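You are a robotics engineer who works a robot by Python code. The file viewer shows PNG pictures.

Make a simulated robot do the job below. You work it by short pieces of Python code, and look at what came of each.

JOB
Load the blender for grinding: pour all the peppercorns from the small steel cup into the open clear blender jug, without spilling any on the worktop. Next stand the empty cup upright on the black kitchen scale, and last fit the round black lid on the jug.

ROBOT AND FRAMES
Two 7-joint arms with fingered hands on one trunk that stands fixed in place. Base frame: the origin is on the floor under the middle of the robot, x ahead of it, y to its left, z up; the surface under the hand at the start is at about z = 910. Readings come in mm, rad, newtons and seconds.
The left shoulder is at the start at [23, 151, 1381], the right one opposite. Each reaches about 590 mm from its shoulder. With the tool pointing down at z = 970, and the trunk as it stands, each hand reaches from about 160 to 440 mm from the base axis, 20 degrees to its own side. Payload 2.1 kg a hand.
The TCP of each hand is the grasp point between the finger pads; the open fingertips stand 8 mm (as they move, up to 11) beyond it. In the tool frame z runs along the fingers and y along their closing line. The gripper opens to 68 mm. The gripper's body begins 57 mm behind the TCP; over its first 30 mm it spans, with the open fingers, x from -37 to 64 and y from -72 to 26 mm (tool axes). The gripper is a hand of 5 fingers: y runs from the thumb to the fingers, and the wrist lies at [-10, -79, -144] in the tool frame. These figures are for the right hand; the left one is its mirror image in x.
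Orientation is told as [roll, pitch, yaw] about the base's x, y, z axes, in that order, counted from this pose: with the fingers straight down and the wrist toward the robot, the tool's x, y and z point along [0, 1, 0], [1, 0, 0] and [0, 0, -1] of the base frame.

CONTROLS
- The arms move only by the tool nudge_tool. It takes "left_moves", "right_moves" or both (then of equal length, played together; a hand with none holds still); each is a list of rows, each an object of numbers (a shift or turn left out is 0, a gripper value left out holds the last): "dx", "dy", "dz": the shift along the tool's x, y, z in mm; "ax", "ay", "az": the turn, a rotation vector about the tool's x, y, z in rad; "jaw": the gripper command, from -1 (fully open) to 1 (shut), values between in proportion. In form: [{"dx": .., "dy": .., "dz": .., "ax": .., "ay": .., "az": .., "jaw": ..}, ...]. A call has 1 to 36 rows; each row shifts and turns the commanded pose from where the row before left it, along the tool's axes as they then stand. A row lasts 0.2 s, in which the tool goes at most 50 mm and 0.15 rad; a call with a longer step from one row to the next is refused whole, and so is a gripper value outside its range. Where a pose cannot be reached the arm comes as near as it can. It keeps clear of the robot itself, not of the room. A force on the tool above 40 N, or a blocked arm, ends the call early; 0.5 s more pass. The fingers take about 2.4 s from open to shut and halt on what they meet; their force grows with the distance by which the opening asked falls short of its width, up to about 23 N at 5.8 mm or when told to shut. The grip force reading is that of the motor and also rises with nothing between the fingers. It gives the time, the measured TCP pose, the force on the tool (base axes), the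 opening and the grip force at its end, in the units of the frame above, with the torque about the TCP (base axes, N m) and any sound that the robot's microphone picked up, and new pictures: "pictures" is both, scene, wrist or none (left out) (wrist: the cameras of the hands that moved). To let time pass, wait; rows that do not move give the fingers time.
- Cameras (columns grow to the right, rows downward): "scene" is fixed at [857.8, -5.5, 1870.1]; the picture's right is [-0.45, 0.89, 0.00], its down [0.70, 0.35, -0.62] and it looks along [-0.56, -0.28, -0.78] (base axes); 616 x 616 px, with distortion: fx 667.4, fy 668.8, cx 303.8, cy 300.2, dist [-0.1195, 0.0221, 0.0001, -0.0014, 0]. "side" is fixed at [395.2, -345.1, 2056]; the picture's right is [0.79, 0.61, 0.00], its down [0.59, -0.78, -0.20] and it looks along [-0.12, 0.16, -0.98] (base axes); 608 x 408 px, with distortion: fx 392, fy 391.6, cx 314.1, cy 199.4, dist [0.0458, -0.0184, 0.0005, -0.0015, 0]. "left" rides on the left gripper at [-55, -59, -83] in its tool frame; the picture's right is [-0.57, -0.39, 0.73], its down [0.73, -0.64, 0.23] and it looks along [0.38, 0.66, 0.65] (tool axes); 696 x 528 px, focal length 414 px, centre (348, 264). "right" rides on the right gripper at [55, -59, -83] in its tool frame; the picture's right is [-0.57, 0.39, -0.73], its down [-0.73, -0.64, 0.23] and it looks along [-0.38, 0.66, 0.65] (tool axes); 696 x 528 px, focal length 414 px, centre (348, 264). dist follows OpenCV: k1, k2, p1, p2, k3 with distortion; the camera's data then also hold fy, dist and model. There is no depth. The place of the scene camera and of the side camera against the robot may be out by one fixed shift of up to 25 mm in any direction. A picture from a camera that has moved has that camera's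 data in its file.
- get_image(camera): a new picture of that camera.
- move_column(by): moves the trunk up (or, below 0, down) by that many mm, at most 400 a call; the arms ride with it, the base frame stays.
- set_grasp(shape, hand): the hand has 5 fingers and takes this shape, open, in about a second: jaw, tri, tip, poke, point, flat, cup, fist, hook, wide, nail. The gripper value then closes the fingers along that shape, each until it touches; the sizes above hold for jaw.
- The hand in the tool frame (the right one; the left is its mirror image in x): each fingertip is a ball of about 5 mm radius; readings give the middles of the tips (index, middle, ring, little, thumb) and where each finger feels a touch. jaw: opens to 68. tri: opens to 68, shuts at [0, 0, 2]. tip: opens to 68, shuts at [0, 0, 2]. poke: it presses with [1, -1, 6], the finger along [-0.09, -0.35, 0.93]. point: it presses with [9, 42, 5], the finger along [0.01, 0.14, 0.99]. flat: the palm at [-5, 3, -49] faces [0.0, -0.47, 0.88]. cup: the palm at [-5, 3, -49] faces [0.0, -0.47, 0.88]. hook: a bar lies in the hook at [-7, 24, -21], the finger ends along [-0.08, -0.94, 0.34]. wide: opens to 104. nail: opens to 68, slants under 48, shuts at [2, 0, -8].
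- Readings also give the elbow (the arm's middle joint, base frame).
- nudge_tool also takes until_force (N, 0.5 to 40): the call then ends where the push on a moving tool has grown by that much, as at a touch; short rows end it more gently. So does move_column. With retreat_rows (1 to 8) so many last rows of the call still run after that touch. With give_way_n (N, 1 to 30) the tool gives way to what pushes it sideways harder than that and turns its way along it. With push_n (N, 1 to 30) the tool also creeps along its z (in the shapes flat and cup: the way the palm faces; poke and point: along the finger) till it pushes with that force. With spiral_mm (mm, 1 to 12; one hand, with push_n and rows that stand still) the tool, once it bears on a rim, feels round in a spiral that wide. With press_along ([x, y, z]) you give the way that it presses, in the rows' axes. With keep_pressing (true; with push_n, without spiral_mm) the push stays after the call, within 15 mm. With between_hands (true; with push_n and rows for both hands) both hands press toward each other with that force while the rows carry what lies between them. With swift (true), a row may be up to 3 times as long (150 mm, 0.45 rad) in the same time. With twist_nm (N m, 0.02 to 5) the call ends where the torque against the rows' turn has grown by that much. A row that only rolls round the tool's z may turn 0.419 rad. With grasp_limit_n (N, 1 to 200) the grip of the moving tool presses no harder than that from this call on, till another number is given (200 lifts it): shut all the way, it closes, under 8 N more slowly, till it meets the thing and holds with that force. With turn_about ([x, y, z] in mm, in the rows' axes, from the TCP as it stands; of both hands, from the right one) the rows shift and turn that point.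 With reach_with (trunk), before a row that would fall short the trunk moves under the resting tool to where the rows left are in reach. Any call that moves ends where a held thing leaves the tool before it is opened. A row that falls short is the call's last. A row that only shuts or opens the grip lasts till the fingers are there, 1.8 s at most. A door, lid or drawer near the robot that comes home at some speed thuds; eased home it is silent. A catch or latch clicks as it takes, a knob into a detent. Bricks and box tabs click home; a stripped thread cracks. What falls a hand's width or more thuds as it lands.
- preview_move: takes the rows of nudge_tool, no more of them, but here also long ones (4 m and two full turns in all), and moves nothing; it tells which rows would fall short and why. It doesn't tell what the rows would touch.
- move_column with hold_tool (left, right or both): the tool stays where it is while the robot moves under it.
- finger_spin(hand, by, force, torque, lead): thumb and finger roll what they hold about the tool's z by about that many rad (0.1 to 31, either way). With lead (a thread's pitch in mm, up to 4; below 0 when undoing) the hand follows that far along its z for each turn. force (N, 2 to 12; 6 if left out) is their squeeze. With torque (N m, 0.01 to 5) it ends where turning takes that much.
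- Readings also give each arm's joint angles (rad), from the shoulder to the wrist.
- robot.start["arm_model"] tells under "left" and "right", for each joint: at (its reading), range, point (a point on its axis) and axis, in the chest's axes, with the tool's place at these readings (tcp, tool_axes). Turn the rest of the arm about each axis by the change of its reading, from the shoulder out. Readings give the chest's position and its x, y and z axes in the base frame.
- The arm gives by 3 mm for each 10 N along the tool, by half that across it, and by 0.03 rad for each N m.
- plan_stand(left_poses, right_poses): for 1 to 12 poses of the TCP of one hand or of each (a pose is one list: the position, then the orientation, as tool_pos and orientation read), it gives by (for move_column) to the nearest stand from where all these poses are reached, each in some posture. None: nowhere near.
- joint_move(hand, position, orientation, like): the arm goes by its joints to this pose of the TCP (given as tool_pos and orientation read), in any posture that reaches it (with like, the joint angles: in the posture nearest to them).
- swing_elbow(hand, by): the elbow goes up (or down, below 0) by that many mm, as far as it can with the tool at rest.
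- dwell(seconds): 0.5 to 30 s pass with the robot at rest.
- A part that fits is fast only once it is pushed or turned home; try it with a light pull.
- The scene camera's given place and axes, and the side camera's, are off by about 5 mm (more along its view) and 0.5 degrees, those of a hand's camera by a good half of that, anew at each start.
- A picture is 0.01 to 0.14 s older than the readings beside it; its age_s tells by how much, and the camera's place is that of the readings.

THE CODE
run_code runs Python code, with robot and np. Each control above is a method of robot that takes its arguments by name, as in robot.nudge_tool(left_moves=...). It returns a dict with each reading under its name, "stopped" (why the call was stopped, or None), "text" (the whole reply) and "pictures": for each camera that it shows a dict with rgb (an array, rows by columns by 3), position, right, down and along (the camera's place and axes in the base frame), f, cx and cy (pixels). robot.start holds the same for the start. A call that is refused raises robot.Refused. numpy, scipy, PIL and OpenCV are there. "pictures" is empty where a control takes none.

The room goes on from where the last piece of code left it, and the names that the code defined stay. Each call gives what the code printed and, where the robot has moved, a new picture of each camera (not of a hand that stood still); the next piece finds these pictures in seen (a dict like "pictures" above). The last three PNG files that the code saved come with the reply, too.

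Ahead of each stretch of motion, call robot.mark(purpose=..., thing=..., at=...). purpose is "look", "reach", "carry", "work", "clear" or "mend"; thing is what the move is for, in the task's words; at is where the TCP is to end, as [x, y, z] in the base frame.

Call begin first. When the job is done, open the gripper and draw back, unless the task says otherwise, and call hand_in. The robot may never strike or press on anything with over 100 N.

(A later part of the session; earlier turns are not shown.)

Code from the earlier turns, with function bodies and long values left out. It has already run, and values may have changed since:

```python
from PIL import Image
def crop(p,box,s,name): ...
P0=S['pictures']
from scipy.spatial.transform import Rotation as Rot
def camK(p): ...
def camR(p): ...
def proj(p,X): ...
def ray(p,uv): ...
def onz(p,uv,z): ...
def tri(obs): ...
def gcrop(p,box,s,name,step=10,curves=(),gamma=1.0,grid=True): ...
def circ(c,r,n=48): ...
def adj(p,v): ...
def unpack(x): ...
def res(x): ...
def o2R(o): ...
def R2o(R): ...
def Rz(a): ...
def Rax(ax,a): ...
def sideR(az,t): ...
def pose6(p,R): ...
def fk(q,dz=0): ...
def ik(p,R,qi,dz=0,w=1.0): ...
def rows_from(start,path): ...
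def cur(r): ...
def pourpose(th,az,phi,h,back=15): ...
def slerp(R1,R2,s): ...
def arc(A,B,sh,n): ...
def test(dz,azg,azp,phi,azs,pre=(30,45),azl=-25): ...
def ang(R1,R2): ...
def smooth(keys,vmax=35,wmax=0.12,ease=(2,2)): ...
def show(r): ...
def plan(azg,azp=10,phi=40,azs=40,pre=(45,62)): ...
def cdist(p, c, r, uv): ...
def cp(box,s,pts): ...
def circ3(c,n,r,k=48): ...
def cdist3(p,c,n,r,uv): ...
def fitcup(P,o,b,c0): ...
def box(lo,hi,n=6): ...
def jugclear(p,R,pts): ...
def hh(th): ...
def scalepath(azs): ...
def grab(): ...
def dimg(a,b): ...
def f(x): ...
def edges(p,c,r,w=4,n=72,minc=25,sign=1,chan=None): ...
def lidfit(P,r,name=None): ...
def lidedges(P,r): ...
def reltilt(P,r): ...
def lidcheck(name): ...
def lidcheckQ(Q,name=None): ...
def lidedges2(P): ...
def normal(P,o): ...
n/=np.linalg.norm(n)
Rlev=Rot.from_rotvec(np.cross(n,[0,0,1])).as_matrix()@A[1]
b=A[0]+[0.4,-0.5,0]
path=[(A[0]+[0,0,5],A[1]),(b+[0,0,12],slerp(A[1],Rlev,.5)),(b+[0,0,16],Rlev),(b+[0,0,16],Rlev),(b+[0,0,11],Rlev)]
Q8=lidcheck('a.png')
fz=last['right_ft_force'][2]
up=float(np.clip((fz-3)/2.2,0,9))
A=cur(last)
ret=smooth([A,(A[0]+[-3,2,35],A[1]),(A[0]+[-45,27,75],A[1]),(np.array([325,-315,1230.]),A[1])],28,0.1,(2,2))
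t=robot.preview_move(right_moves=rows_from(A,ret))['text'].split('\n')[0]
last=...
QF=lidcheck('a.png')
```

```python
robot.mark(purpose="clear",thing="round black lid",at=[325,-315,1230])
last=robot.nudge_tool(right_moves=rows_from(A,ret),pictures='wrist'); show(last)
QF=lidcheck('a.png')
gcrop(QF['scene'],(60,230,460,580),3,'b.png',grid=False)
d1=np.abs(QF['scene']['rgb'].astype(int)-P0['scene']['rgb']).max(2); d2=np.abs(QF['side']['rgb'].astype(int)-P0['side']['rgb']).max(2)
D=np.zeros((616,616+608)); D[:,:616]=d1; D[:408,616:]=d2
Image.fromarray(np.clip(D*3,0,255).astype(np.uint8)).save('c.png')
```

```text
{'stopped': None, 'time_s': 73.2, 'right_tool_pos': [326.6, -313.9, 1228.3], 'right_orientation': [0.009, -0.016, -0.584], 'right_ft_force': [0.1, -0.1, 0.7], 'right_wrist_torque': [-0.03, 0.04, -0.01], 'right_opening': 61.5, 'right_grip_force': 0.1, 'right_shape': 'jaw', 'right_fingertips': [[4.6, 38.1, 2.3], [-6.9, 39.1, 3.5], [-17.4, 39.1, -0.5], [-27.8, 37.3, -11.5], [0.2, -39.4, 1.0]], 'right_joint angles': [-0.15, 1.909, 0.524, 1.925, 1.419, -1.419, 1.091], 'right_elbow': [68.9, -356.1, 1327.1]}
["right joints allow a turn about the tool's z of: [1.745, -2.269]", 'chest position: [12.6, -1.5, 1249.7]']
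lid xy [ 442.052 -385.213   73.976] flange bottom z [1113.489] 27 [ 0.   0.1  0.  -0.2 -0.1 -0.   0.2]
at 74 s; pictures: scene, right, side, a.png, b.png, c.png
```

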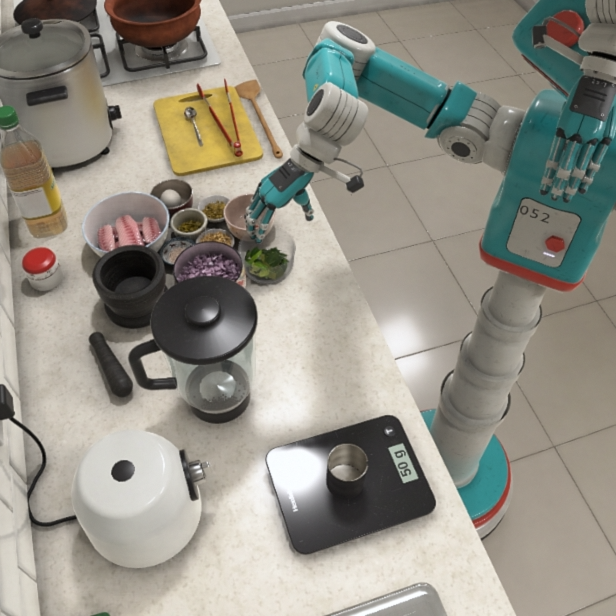

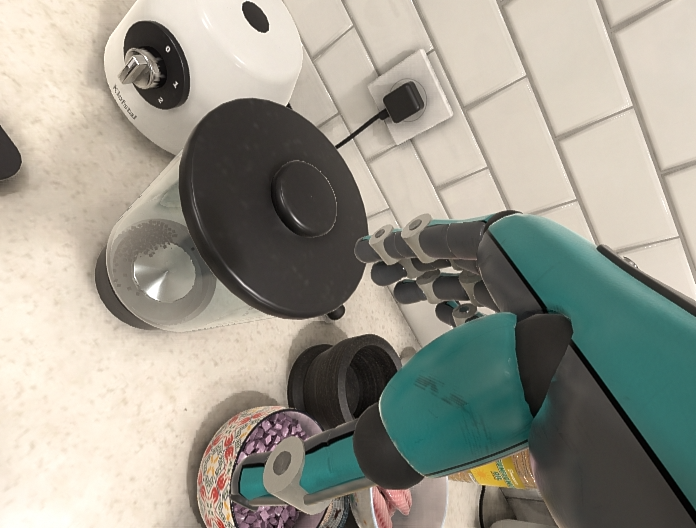

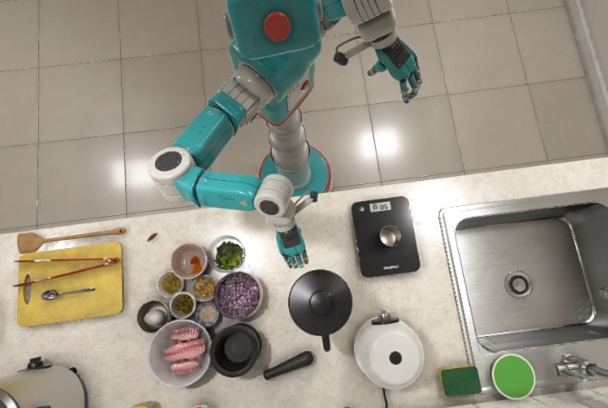

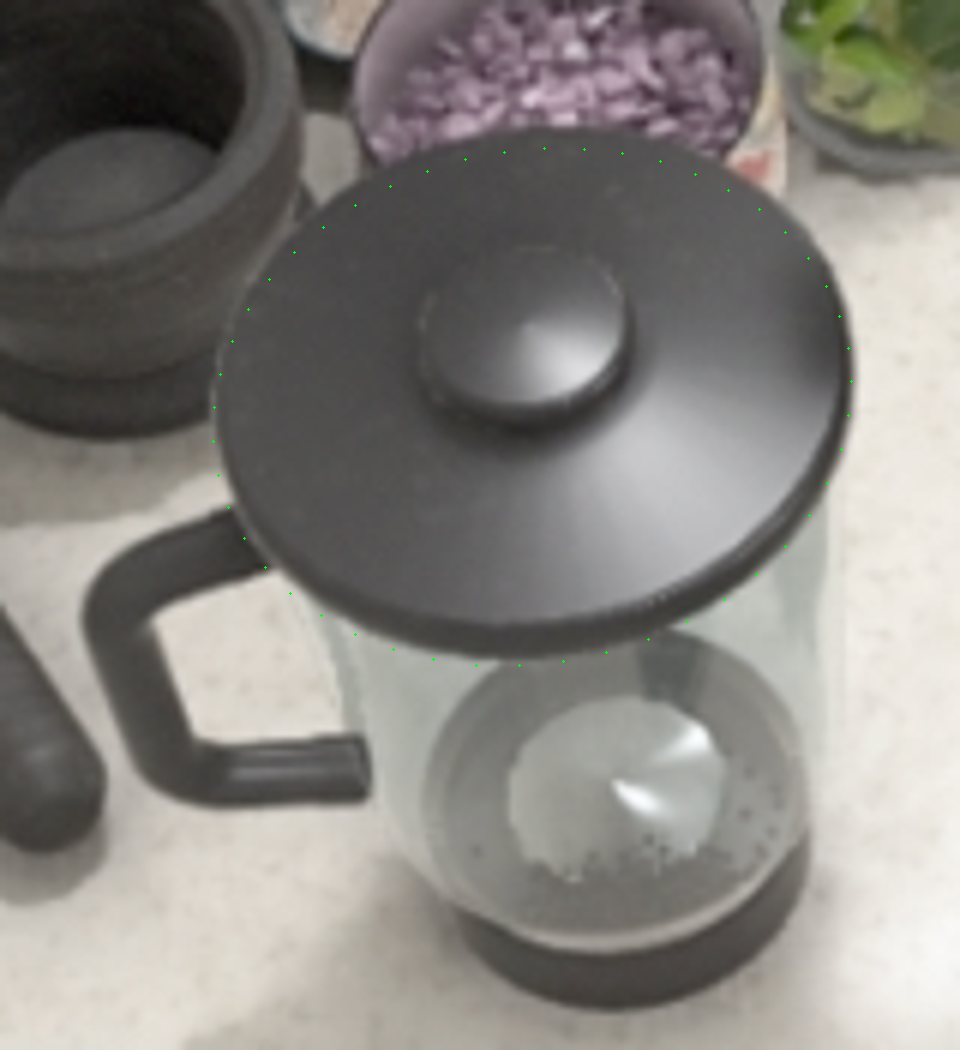

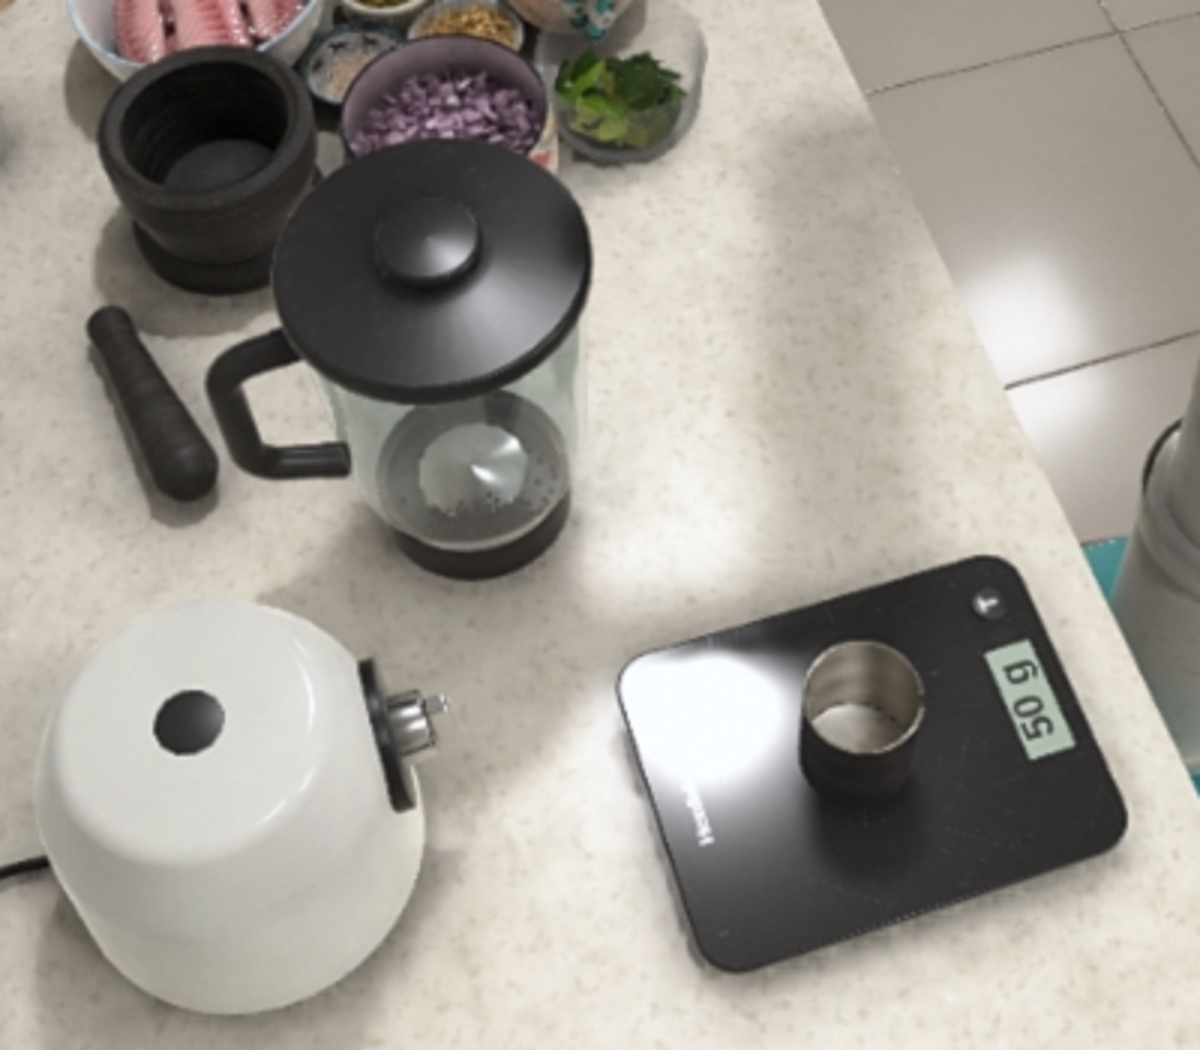

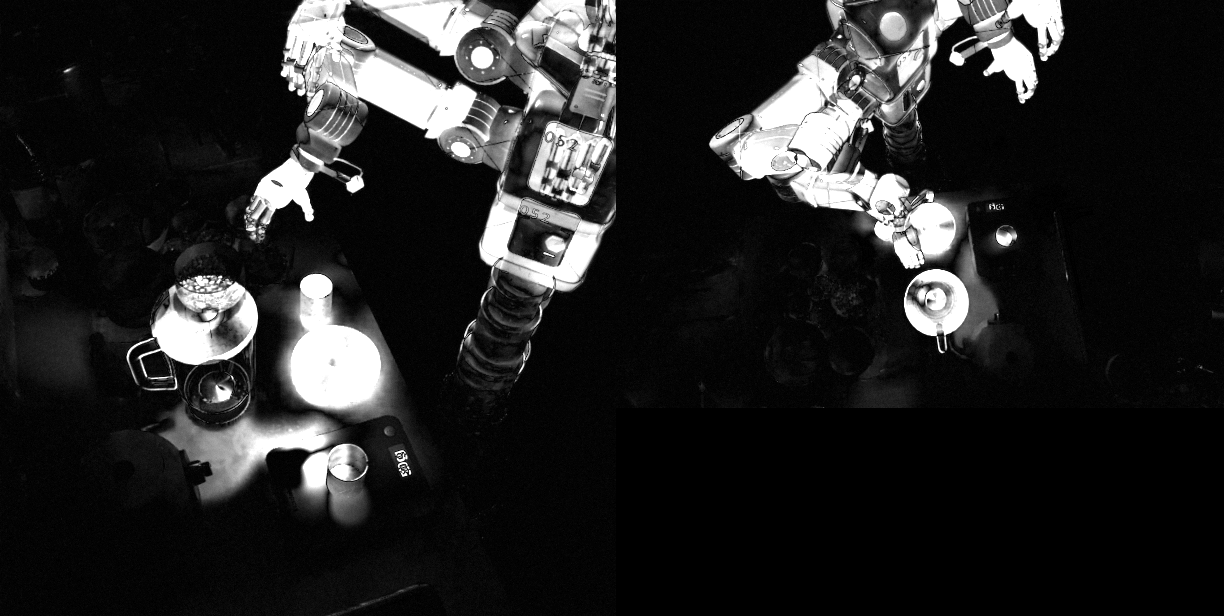

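Request:
hand_in()

```text
Handed in.
```

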